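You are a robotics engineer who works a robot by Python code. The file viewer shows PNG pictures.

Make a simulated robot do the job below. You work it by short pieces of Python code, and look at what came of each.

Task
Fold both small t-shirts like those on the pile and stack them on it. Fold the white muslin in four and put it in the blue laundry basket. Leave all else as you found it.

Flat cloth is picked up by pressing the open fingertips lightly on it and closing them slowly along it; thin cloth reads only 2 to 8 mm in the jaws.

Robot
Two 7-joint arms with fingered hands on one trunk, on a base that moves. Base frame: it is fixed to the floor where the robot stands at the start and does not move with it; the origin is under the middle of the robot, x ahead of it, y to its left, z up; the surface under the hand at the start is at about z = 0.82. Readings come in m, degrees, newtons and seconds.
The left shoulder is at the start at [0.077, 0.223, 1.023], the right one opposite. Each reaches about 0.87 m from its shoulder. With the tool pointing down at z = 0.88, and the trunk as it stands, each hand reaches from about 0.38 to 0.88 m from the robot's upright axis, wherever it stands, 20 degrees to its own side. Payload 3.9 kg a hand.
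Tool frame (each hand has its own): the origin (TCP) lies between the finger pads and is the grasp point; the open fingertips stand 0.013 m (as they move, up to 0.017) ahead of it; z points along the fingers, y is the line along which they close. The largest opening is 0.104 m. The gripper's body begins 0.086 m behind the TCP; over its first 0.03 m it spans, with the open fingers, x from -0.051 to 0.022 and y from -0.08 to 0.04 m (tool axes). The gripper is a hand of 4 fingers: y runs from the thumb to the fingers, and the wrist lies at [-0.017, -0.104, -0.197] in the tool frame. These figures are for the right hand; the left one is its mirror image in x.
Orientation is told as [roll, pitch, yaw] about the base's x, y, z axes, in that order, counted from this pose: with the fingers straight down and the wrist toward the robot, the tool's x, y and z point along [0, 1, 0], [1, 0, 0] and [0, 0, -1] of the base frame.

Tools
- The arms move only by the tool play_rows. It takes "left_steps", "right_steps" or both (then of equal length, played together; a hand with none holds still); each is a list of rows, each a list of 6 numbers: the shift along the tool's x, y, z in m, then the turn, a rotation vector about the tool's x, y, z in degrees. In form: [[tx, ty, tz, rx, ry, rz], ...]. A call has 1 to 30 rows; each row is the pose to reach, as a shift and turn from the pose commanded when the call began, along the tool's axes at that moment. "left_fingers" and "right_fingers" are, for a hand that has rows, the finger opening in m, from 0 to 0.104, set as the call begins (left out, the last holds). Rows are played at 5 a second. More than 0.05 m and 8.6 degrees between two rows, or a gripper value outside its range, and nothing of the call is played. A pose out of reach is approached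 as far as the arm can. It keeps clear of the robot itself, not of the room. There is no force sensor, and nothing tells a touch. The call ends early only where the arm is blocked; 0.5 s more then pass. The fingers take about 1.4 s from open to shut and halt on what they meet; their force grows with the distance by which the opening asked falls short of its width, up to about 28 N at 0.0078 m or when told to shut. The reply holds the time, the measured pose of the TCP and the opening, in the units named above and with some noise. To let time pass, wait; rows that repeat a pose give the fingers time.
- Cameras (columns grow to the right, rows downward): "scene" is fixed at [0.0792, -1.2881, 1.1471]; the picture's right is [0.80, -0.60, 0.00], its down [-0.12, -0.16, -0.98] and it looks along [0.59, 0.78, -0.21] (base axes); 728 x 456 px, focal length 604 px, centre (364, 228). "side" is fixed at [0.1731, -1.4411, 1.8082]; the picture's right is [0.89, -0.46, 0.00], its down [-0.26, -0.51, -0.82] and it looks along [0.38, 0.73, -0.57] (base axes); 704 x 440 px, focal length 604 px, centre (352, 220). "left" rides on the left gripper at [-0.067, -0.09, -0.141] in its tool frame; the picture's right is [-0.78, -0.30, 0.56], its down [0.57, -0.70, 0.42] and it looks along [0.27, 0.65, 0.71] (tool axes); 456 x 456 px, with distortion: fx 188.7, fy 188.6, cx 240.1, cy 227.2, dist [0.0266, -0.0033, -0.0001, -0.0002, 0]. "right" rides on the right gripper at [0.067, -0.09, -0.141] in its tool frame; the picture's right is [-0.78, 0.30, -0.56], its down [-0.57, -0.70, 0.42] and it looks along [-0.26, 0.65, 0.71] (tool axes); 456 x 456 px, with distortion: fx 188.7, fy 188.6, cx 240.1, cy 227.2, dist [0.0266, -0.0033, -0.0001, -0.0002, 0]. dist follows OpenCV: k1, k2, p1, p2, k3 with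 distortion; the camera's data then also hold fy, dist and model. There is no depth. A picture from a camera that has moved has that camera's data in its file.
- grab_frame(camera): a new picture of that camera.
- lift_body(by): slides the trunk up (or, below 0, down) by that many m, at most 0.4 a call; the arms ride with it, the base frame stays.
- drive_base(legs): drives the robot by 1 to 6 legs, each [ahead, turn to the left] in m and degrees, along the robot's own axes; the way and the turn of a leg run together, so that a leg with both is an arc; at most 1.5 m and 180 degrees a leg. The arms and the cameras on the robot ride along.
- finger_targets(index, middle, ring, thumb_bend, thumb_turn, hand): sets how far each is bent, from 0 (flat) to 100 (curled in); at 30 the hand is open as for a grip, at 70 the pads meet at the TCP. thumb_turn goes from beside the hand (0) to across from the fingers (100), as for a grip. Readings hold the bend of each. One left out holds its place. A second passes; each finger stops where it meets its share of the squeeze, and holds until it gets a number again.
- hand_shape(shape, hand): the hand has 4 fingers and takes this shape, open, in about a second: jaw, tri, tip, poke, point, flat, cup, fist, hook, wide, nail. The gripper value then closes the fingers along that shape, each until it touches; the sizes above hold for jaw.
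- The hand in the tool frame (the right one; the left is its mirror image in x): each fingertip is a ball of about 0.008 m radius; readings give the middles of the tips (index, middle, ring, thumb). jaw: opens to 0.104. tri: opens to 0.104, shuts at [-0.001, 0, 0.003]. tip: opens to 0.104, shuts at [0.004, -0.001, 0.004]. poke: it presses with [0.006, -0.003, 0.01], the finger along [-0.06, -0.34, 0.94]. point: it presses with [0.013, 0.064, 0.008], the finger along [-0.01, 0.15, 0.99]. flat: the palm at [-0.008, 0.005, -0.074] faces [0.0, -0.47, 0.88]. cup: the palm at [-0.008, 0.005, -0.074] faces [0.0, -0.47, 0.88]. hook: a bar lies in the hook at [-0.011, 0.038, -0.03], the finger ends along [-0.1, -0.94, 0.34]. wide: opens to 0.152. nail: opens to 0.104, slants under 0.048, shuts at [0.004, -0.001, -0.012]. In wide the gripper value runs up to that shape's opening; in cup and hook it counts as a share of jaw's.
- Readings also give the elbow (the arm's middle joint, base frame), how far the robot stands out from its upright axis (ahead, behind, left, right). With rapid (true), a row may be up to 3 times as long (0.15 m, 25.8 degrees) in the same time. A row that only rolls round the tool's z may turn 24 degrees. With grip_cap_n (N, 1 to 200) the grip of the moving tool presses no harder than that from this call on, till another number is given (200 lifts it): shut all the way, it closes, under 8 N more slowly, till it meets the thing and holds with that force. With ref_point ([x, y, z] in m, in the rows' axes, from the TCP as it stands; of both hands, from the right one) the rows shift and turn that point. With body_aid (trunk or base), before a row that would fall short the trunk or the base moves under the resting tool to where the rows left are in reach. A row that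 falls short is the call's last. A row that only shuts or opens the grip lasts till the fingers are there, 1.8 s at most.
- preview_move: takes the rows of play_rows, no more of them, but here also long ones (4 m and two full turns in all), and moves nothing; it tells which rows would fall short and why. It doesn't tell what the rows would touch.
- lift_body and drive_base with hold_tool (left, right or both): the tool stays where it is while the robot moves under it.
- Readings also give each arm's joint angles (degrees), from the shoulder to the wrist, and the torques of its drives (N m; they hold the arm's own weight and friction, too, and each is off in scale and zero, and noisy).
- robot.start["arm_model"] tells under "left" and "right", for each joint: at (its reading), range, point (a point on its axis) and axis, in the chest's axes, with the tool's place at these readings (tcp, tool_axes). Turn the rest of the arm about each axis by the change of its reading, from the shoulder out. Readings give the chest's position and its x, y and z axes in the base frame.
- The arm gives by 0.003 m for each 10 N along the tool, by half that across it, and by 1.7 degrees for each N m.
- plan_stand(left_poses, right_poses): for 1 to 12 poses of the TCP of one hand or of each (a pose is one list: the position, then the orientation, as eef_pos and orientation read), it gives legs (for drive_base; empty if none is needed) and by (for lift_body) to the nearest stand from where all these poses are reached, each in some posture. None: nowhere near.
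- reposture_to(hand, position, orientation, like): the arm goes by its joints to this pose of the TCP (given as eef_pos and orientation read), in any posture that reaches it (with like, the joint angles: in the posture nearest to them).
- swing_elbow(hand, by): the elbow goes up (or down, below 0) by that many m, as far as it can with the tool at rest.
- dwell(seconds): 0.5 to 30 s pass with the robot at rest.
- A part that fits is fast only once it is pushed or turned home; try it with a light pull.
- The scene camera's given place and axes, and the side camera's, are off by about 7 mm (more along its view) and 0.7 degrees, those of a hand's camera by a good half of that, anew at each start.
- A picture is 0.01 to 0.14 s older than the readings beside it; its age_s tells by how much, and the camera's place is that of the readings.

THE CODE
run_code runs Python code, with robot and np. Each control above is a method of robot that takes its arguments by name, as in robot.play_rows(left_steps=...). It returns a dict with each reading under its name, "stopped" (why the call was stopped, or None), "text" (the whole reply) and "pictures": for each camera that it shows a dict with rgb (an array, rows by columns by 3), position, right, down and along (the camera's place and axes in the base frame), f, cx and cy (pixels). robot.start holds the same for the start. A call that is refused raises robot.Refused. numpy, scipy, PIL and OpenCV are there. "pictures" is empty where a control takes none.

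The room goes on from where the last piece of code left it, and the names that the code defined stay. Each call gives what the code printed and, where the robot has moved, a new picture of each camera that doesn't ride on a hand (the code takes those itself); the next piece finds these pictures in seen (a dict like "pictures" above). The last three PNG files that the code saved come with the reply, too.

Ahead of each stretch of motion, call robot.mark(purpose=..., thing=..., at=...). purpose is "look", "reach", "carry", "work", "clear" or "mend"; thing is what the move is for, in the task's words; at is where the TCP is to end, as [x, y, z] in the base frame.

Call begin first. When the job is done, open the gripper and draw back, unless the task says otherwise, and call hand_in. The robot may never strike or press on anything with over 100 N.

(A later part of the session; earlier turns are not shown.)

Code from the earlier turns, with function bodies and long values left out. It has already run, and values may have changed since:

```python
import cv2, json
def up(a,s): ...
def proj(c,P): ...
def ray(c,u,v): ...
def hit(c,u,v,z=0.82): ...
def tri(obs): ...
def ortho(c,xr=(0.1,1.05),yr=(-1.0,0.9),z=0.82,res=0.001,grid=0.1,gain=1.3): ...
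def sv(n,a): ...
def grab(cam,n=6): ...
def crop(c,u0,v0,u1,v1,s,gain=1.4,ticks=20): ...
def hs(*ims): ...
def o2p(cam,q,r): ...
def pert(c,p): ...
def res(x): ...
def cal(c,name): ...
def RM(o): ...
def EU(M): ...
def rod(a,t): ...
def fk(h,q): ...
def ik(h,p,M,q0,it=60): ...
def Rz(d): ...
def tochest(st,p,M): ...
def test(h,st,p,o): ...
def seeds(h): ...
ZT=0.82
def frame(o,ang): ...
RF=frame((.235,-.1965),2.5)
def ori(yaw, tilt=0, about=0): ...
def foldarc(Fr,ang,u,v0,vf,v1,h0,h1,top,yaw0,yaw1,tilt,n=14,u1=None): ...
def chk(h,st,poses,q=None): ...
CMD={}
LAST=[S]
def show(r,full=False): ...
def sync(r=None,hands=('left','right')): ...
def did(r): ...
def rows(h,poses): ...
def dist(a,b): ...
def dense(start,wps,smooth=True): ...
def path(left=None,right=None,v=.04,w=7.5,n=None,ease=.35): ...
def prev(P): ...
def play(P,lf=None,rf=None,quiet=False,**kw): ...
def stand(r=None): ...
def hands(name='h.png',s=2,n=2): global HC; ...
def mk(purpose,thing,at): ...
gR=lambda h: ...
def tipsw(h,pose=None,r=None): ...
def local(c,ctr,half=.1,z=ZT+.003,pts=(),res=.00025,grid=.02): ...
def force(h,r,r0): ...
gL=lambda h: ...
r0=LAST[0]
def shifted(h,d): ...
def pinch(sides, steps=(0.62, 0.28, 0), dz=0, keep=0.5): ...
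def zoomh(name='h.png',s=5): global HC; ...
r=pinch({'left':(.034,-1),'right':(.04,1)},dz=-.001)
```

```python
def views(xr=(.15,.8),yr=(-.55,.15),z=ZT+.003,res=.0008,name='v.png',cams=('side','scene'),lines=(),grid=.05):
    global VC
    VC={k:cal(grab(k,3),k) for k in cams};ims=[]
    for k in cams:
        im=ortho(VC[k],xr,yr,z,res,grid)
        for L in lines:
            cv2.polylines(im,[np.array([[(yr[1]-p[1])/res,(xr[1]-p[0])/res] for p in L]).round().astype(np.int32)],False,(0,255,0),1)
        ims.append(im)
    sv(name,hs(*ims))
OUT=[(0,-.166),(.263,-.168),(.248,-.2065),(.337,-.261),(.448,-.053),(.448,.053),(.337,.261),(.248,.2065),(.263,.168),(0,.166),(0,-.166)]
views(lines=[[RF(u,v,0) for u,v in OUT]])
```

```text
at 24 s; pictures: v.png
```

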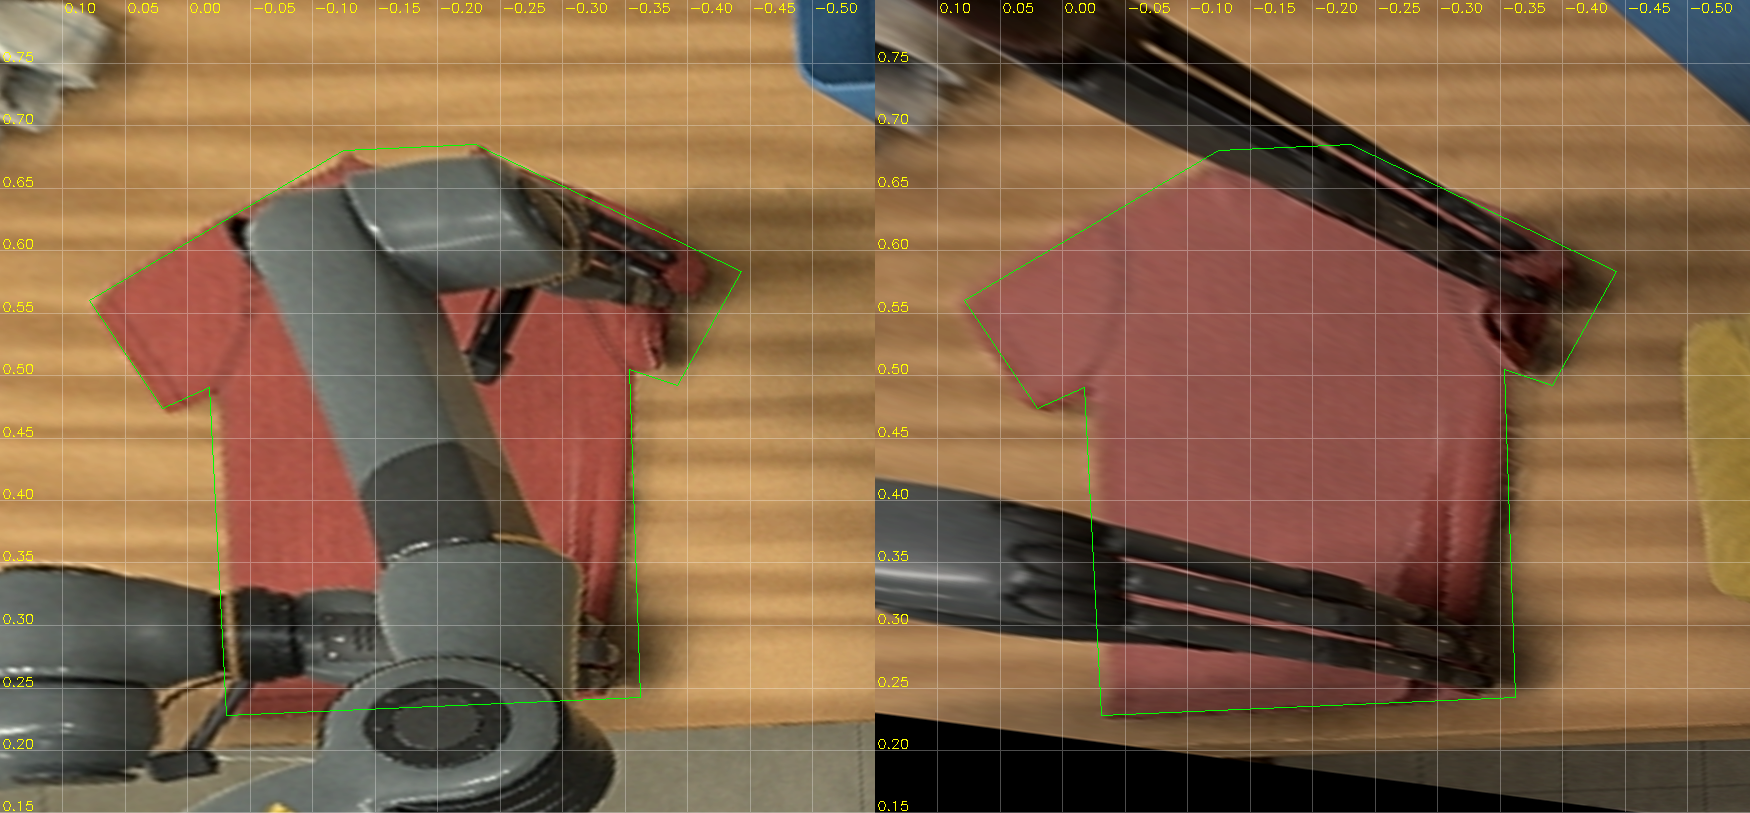

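```python
fl=foldarc(RF,2.5,.016,-.132,-.09,-.042,.013,.022,.04,-90,-90,22,16); fr=foldarc(RF,2.5,.321,-.202,-.09,.03,.014,.026,.108,59,82,22,16,u1=.312)
prev({'left':fl,'right':fr})
mk('work','fold right side of red t-shirt',fr[-1][0])
r=play({'left':fl[:8],'right':fr[:8]});hands()
sv('a.png',crop(grab('scene',2),0,180,330,350,5))
```

```text
preview: every row is in reach
left fingertips at the last pose, as now bent (base frame): [[0.246, -0.246, 0.842], [0.264, -0.246, 0.842], [0.283, -0.24, 0.842], [0.254, -0.237, 0.841]]
right fingertips at the last pose, as now bent (base frame): [[0.538, -0.147, 0.838], [0.556, -0.149, 0.841], [0.575, -0.152, 0.845], [0.544, -0.159, 0.847]]
t=26.3 stopped: None chest [-0.083 -0.203  1.263] base [-0.085, -0.2032, 1.4]
left p=[0.2545, -0.2835, 0.878] o=[0.0, -10.9, -87.5] w=0.0000 elbow=[0.12 0.18 1.06] err(mm)=[-0.3 -0.8  0.5]
right p=[0.5541, -0.2689, 0.9475] o=[-3.8, 10.6, 72.8] w=0.0000 elbow=[ 0.24 -0.53  1.14] err(mm)=[-0.9 -0.3 -0.5]
at 27 s; pictures: scene, side, h.png, a.png
```

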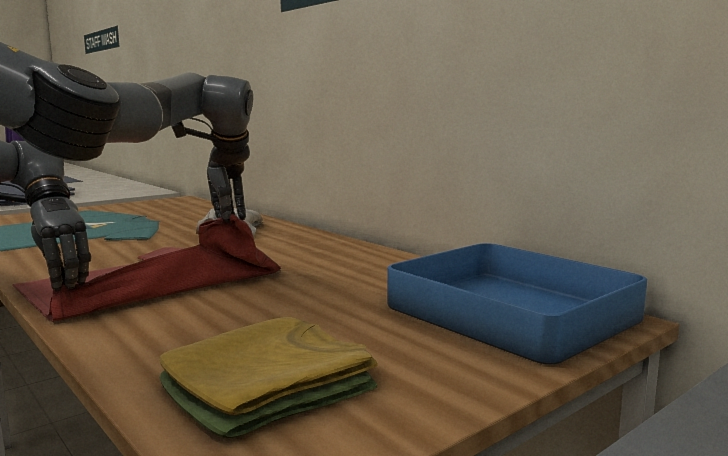

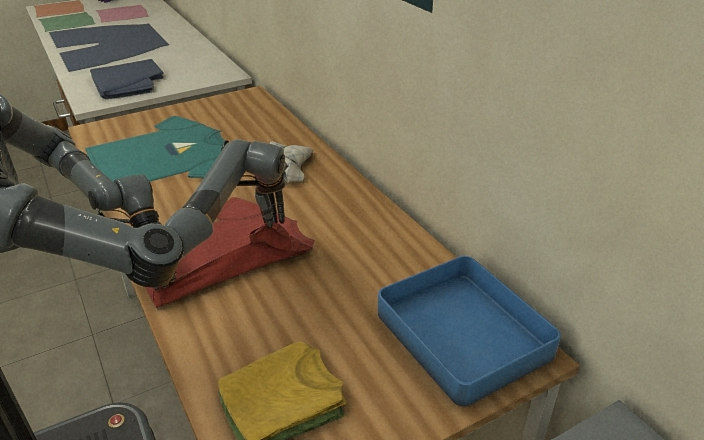

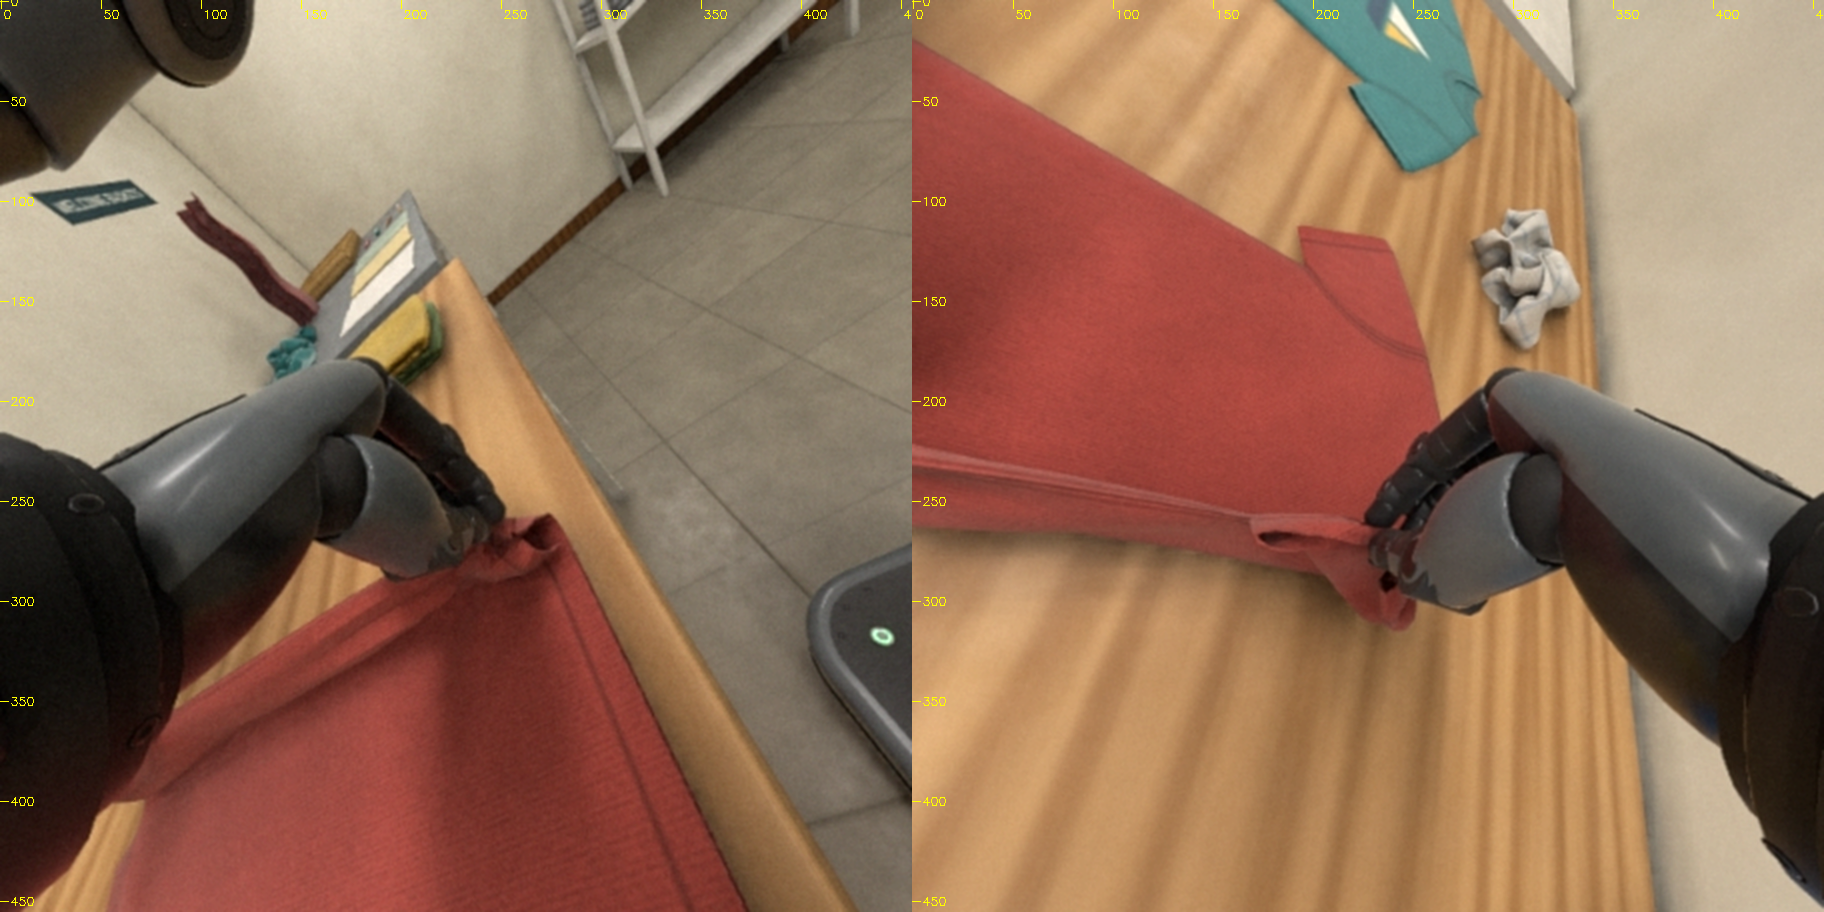

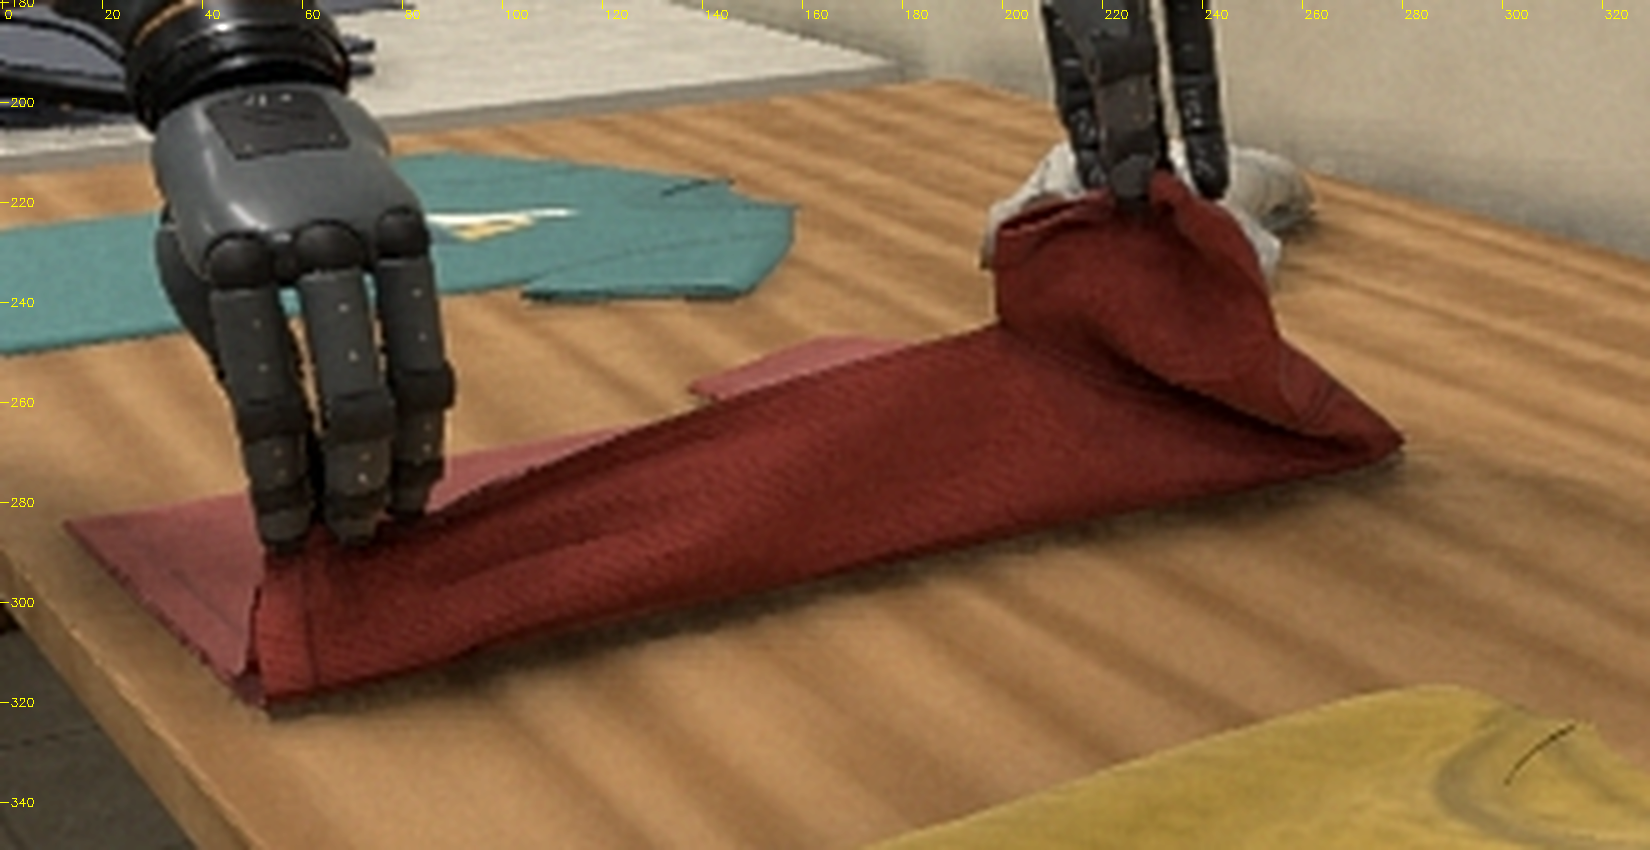

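```python
r=play({'left':fl[8:],'right':fr[8:]});hands()
FL=[[RF(0,v,0),RF(.44,v,0)] for v in(-.09,.09)]
views(lines=[[RF(u,v,0) for u,v in OUT]]+FL,z=ZT+.005)
sv('a.png',crop(grab('scene',2),0,200,330,350,5))
```

```text
t=28.6 stopped: None chest [-0.084 -0.202  1.263] base [-0.085, -0.2032, 1.4]
left p=[0.2524, -0.2367, 0.8415] o=[0.2, -21.8, -87.8] w=0.0000 elbow=[0.09 0.23 1.08] err(mm)=[-0.4  1.1 -0.5]
right p=[0.5443, -0.1525, 0.8457] o=[-3.0, 21.8, 84.1] w=0.0000 elbow=[ 0.26 -0.37  1.14] err(mm)=[-1.1  0.4 -0.3]
at 29 s; pictures: scene, side, h.png, v.png, a.png
```

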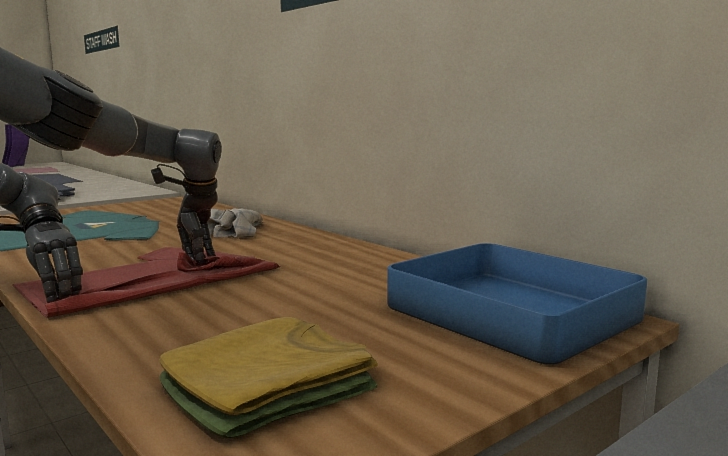

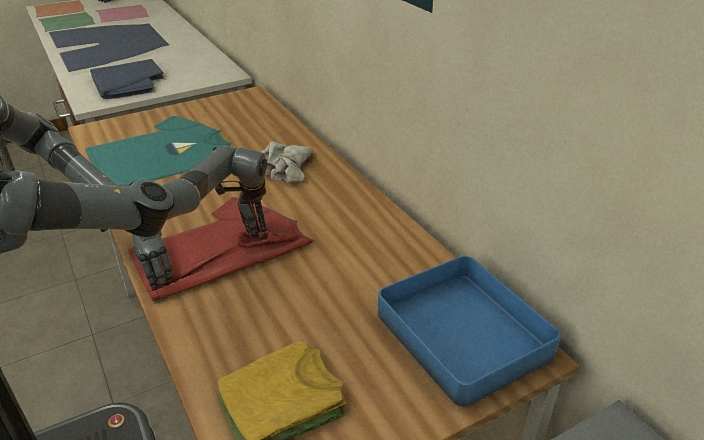

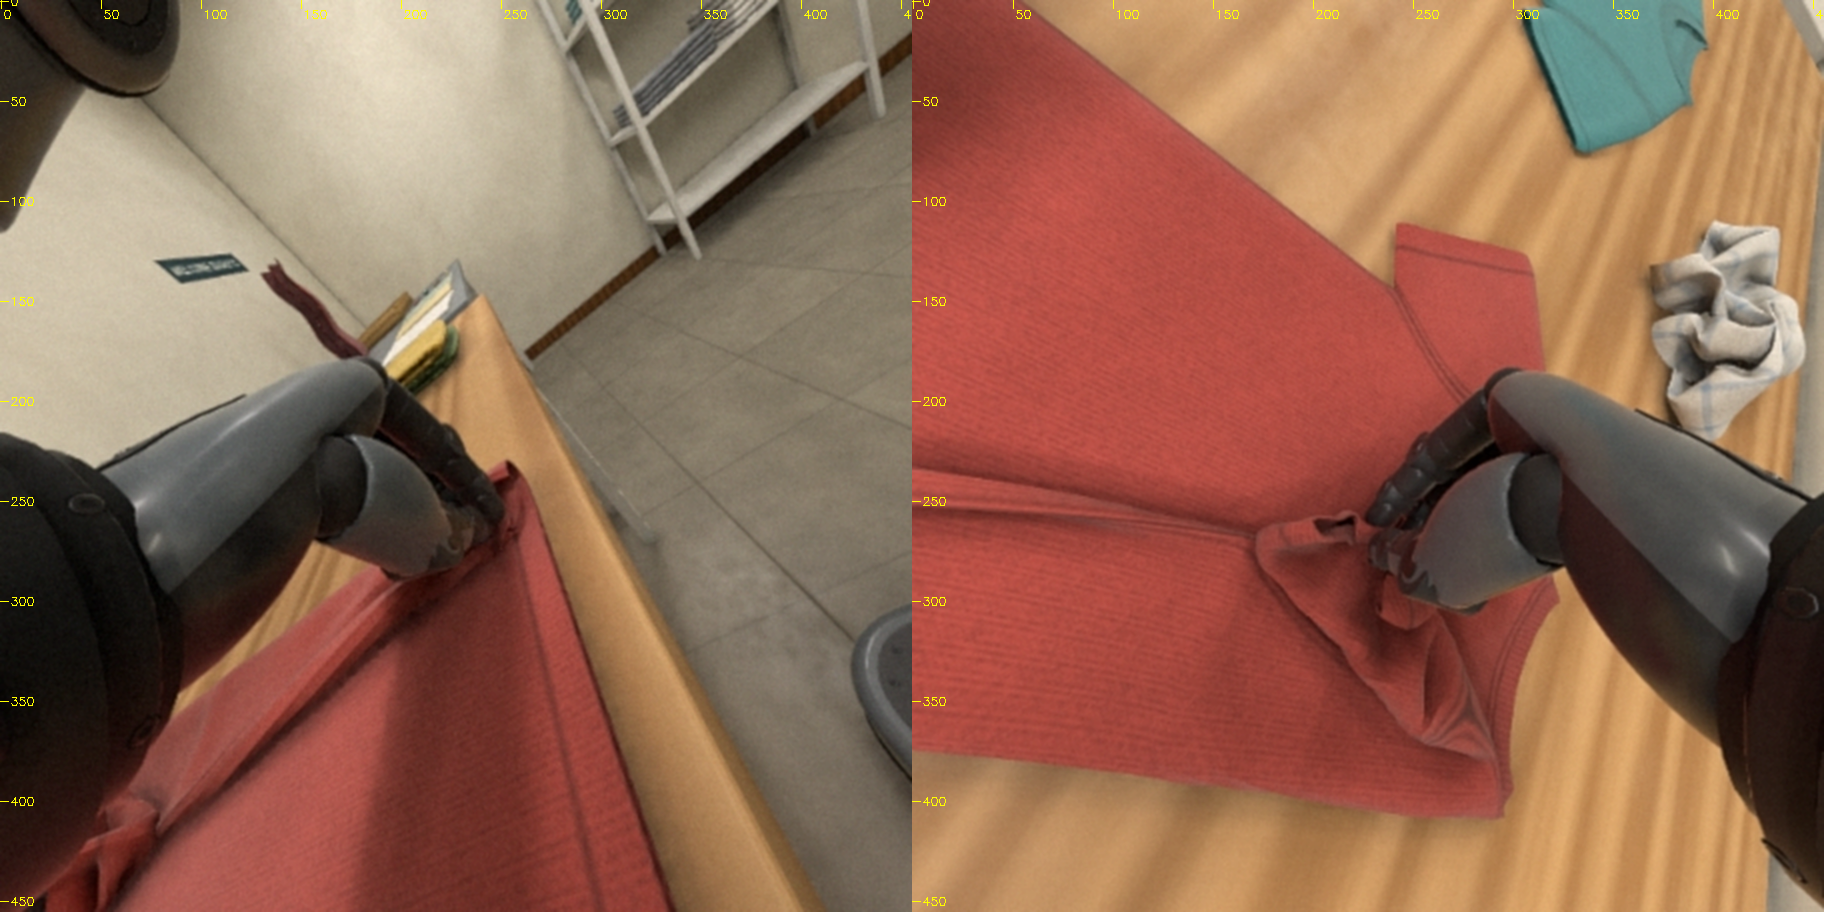

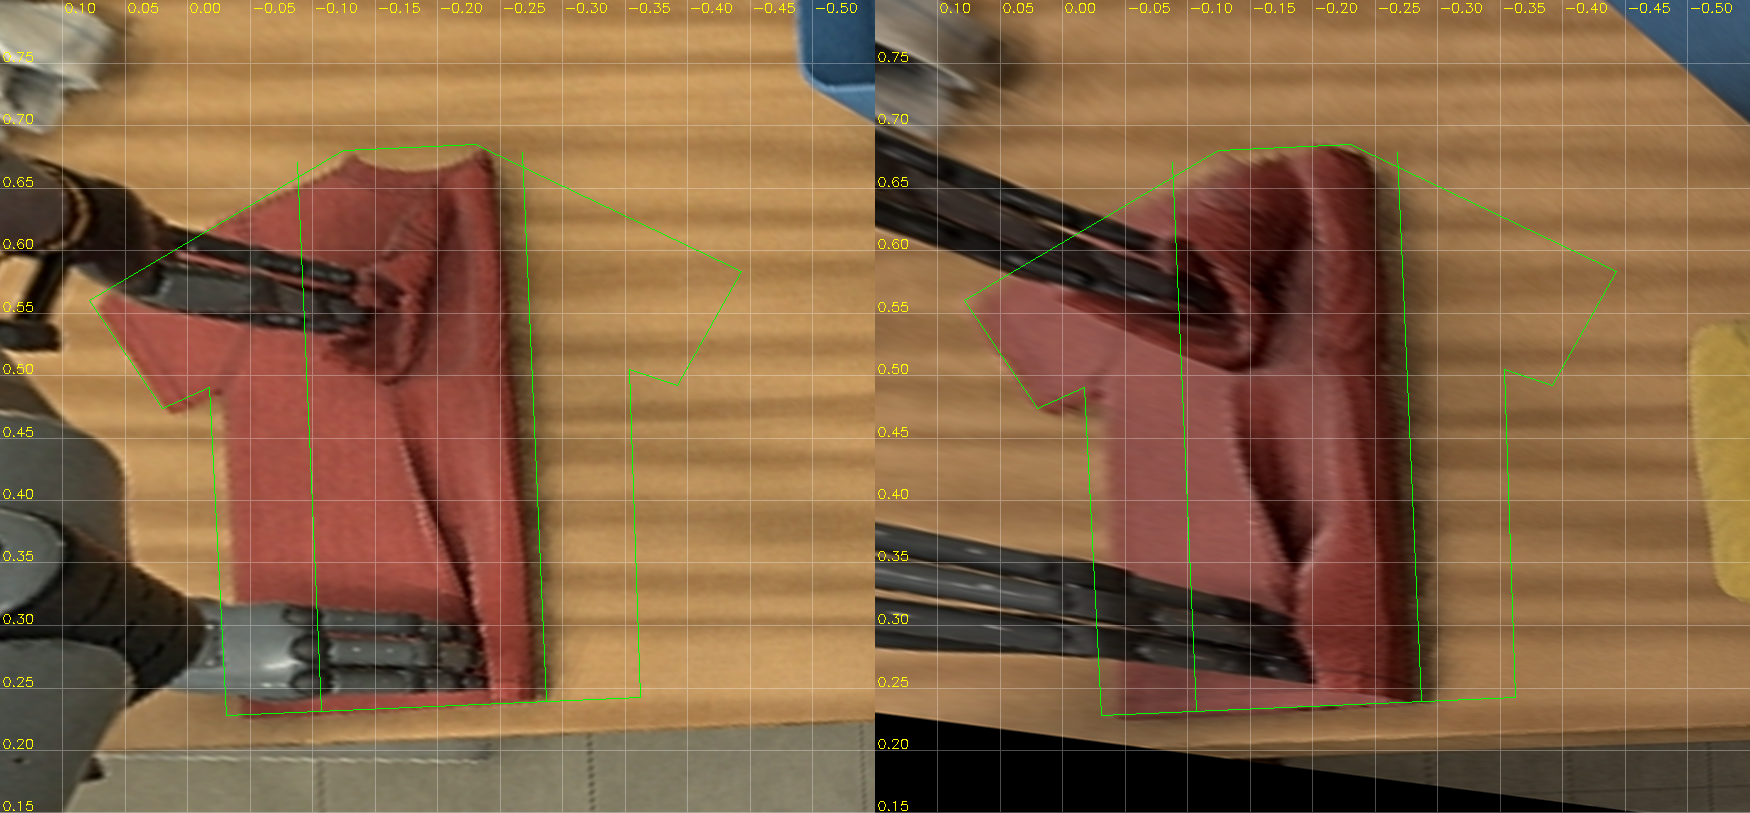

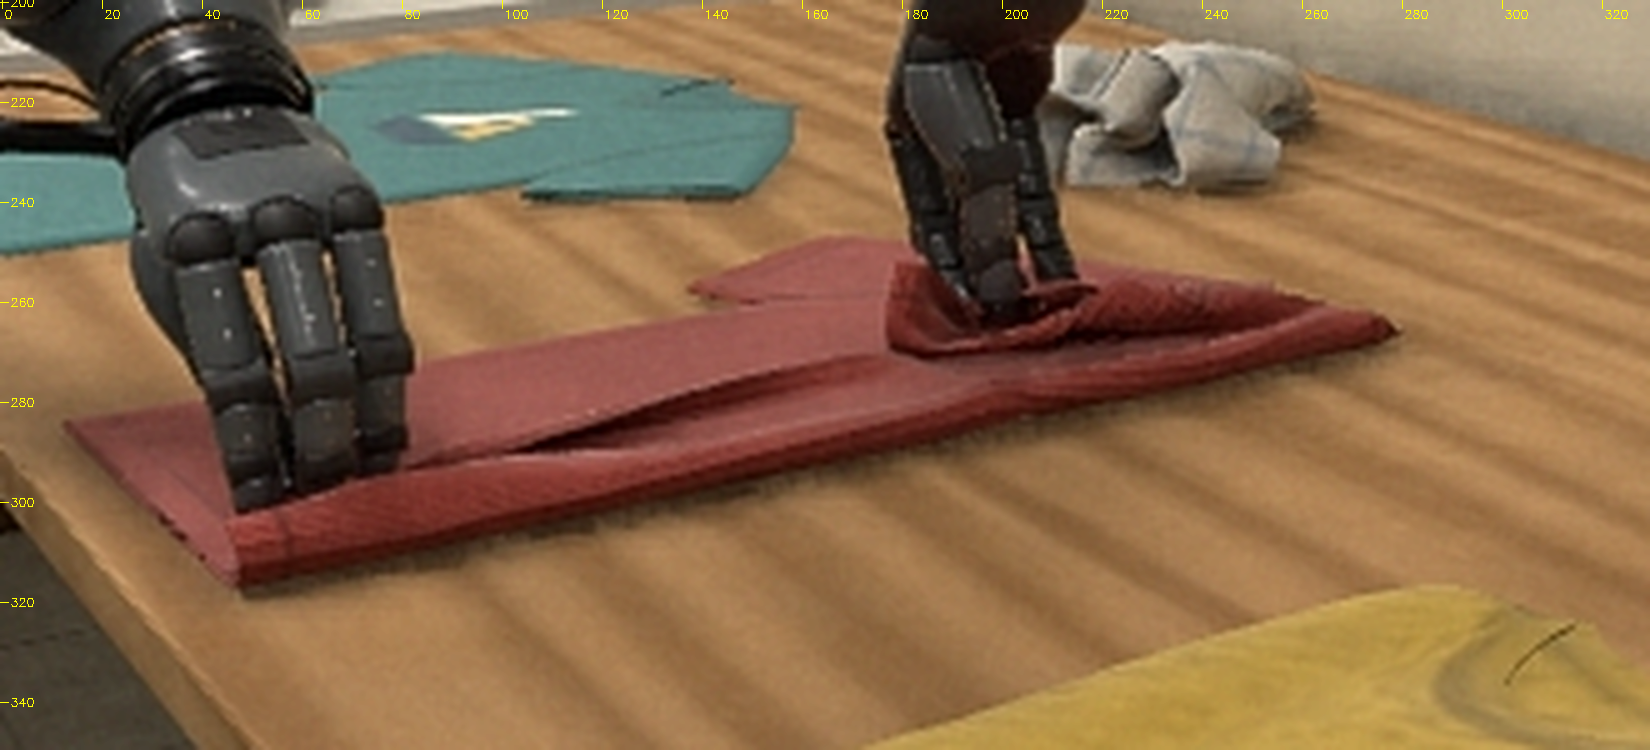

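```python
sv('a.png',hs(crop(HC['left'],130,210,300,380,5,1.7,50),crop(HC['right'],150,220,330,420,5,1.7,50)))
sv('b.png',crop(VC['side'],120,190,330,310,8))
```

```text
at 29 s; pictures: a.png, b.png
```

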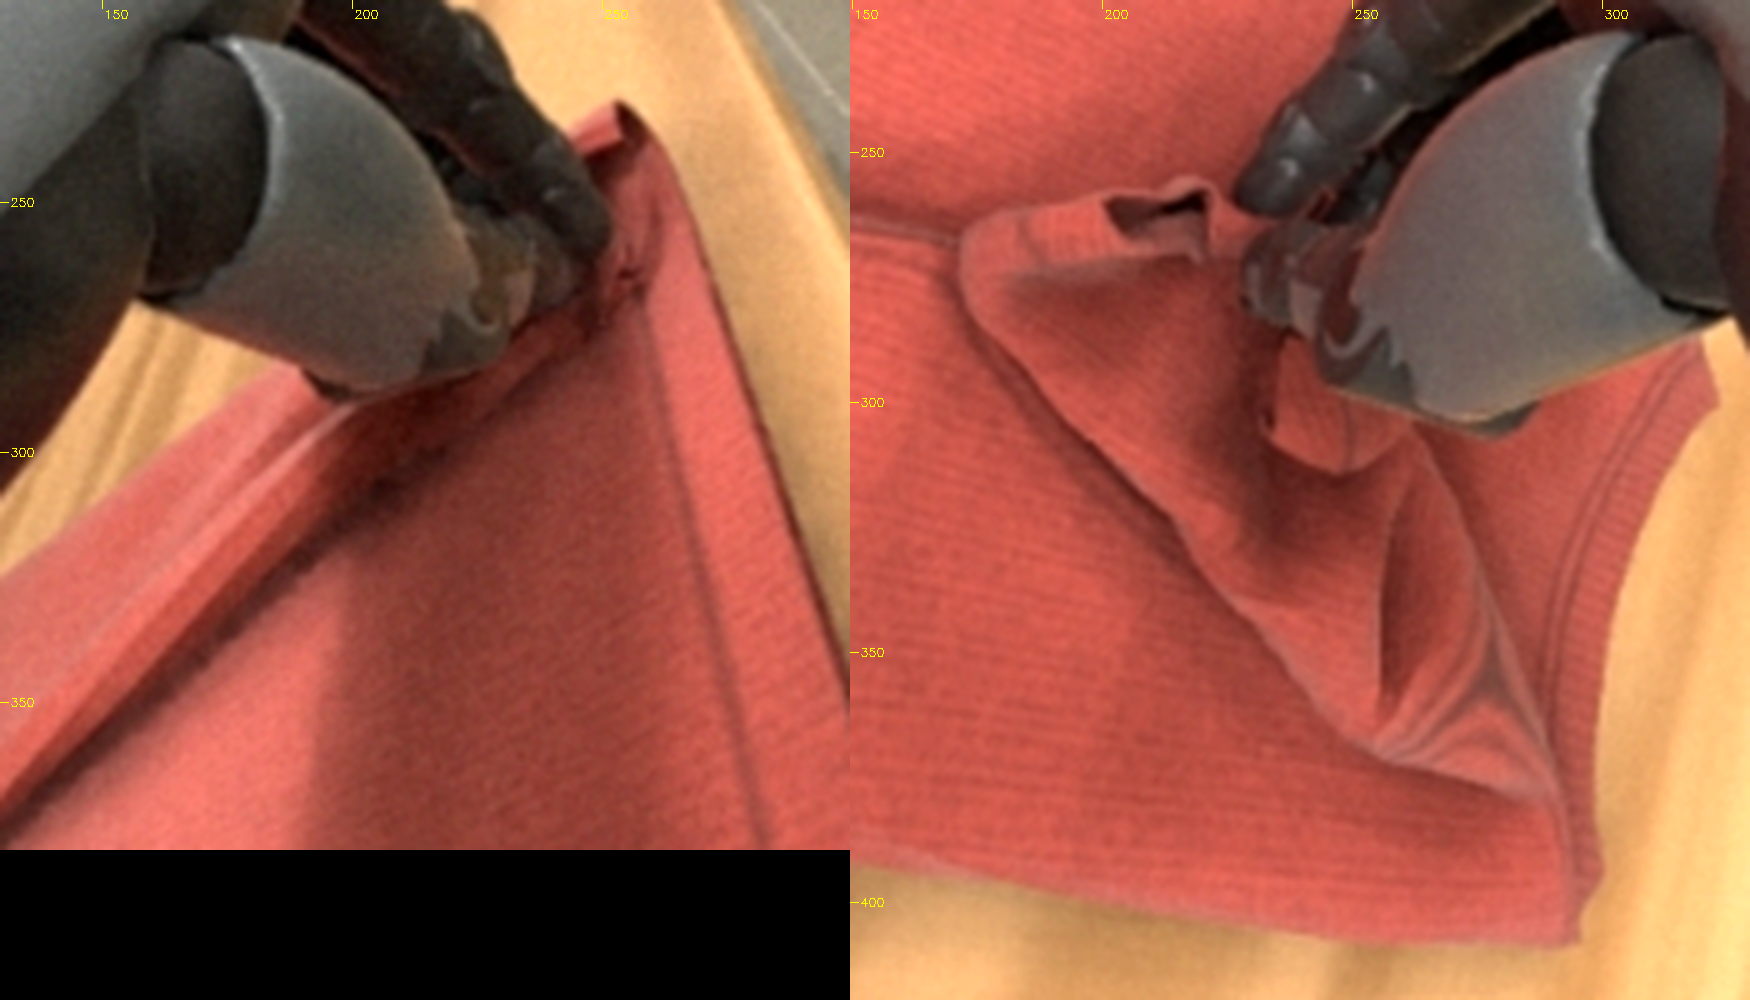

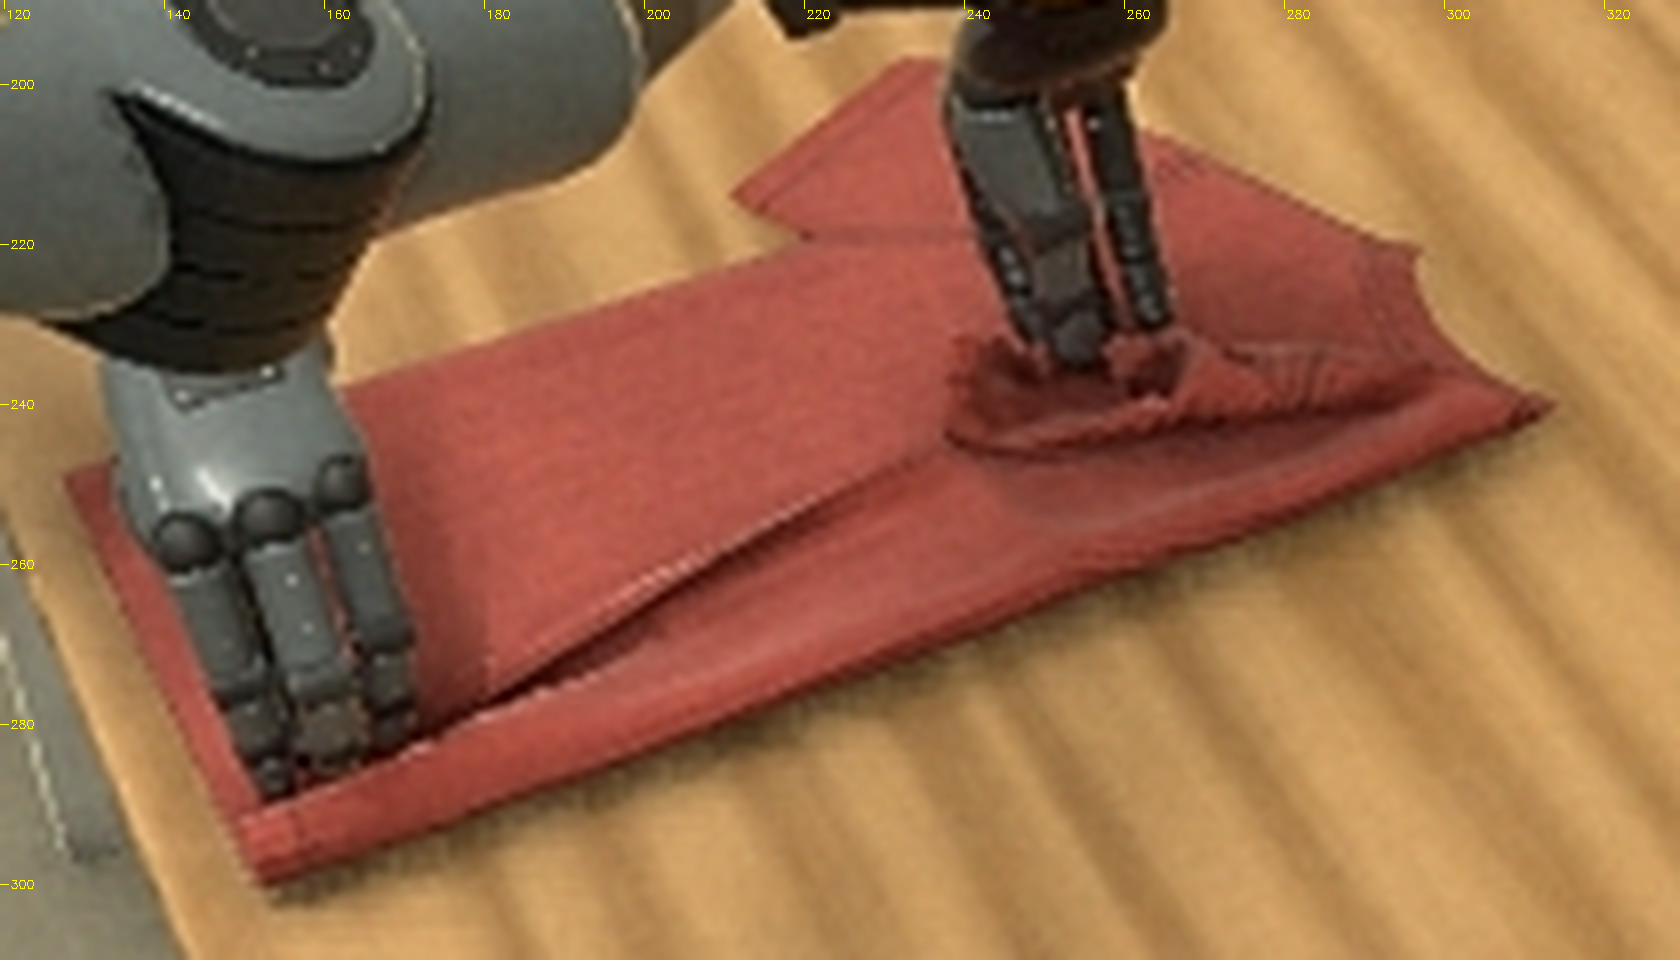

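```python
def W(Fr,u,v,h,yaw,tilt=0,ang=2.5): return (Fr(u,v,h),ori(ang+yaw,tilt,ang))
mk('mend','crease of red t-shirt, right side',RF(.32,-.15,.07))
P=path(left=[W(RF,.016,-.065,.042,-90,-15),W(RF,.016,-.10,.048,-90,-10),W(RF,.016,-.128,.036,-90,-5)],
       right=[W(RF,.315,-.03,.08,77,-15),W(RF,.318,-.10,.098,72,-10),W(RF,.318,-.155,.075,68,-5)],v=.022)
r=play(P)
views(lines=[[RF(u,v,0) for u,v in OUT]]+FL,z=ZT+.005)
sv('a.png',crop(grab('scene',2),0,200,330,350,5))
```

```text
t=31.1 stopped: None chest [-0.084 -0.202  1.264] base [-0.085, -0.2032, 1.3]
left p=[0.2564, -0.3236, 0.8559] o=[0.1, -5.2, -87.6] w=0.0000 elbow=[0.14 0.13 1.04] err(mm)=[-0.2  0.1 -0.1]
right p=[0.5586, -0.3378, 0.8948] o=[-2.0, 4.9, 70.7] w=0.0000 elbow=[ 0.22 -0.56  1.12] err(mm)=[-0.9 -0.3 -0.2]
at 32 s; pictures: scene, side, v.png, a.png
```

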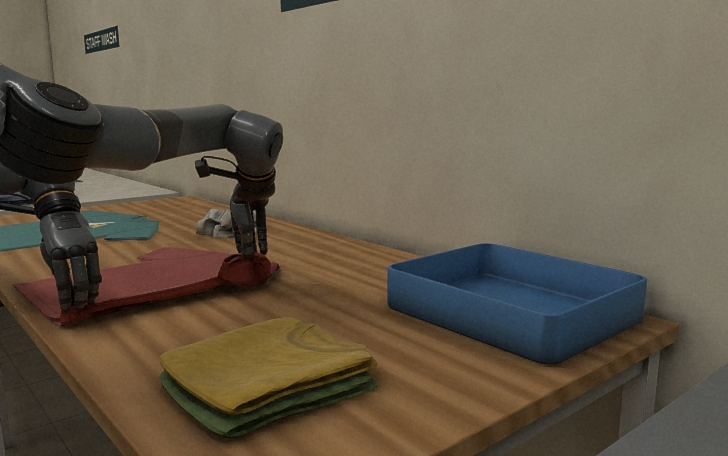

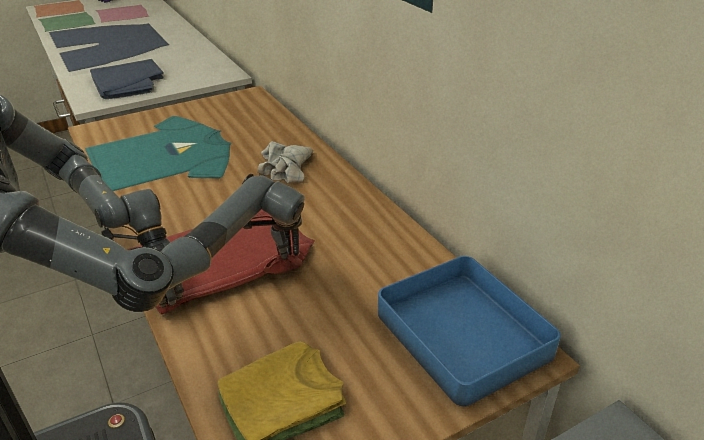

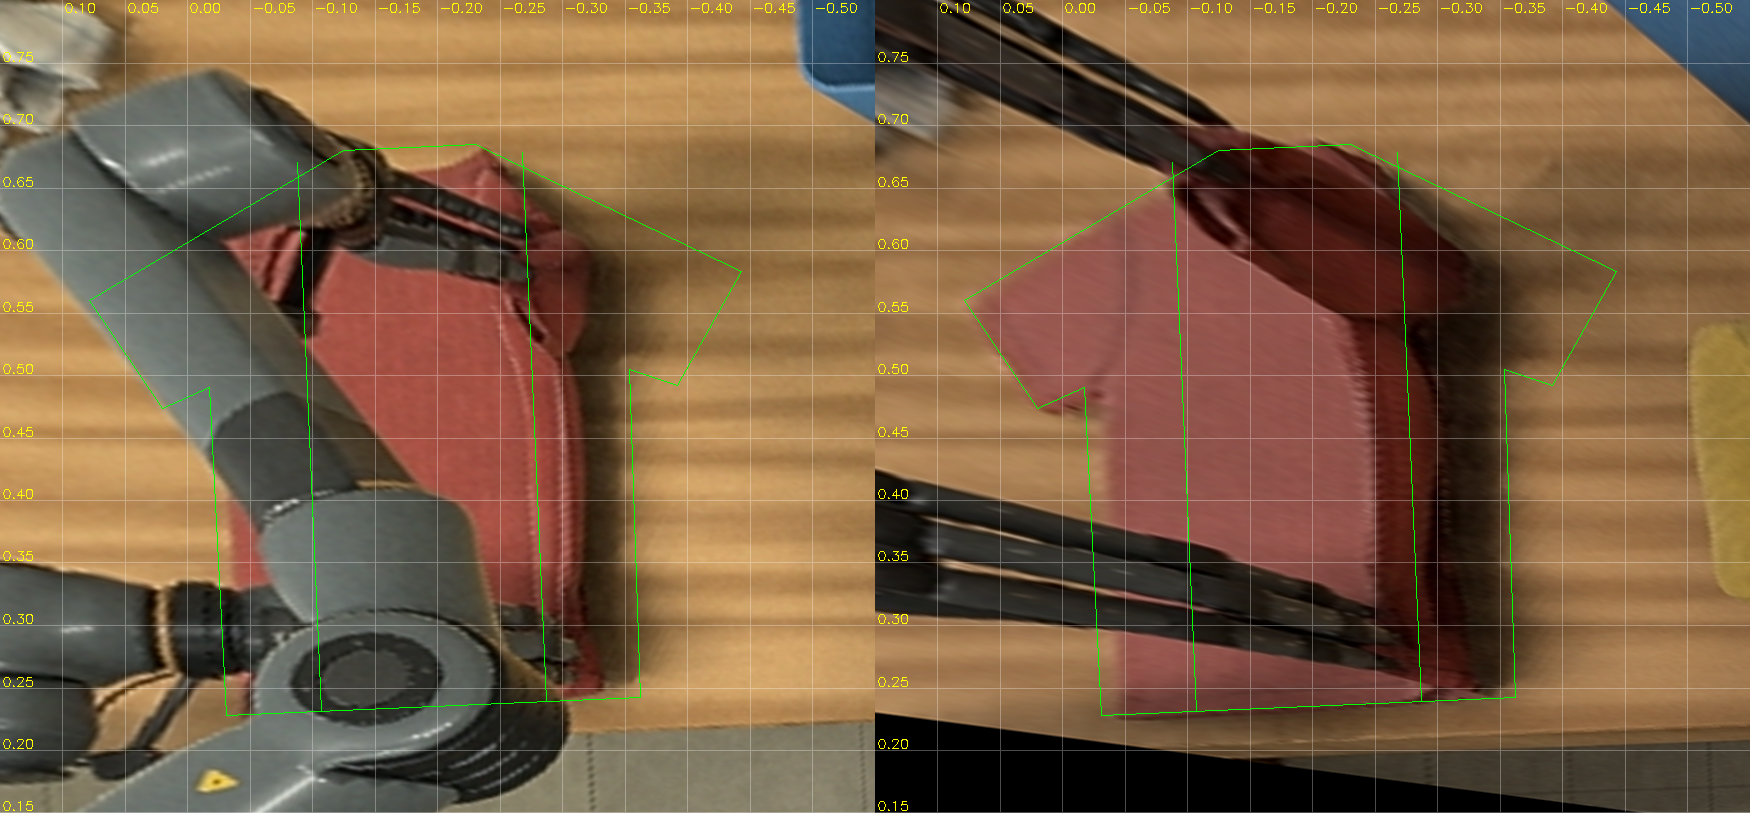

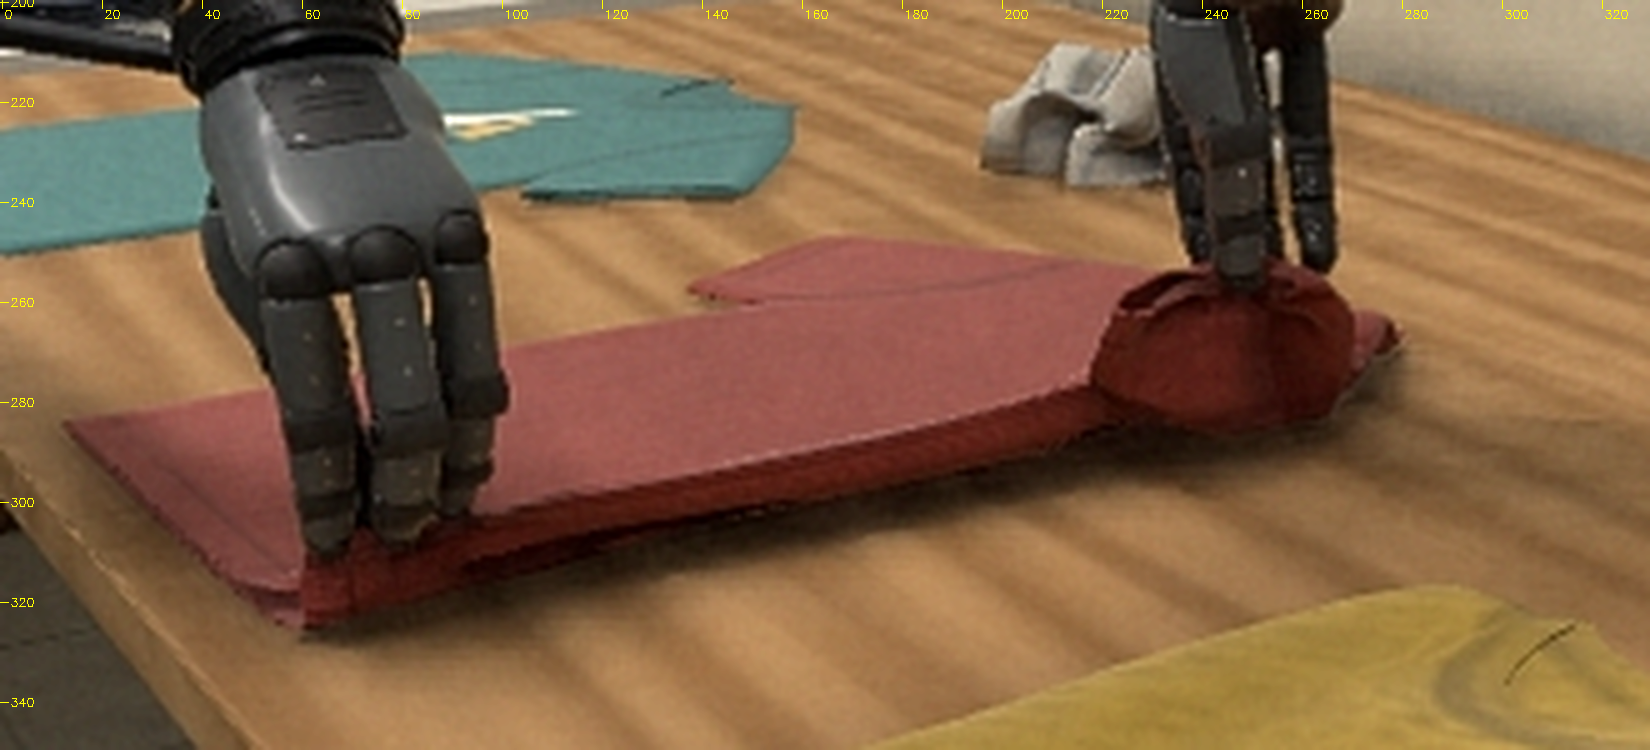

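```python
mk('mend','crease of red t-shirt, right side',RF(.303,-.228,.03))
P=path(left=[W(RF,.016,-.156,.023,-90,0)],right=[W(RF,.303,-.228,.03,62,0)],v=.02)
r=play(P)
views(lines=[[RF(u,v,0) for u,v in OUT]]+FL,z=ZT+.005)
sv('a.png',crop(grab('scene',2),0,200,330,350,5))
```

```text
t=33.1 stopped: None chest [-0.083 -0.202  1.264] base [-0.085, -0.2032, 1.4]
left p=[0.2572, -0.351, 0.8427] o=[0.2, 0.0, -87.6] w=0.0000 elbow=[0.16 0.09 1.03] err(mm)=[-0.6  0.7 -0.3]
right p=[0.5473, -0.4112, 0.8499] o=[0.0, 0.3, 64.5] w=0.0000 elbow=[ 0.18 -0.59  1.11] err(mm)=[-0.4 -0.1 -0.1]
at 33 s; pictures: scene, side, v.png, a.png
```

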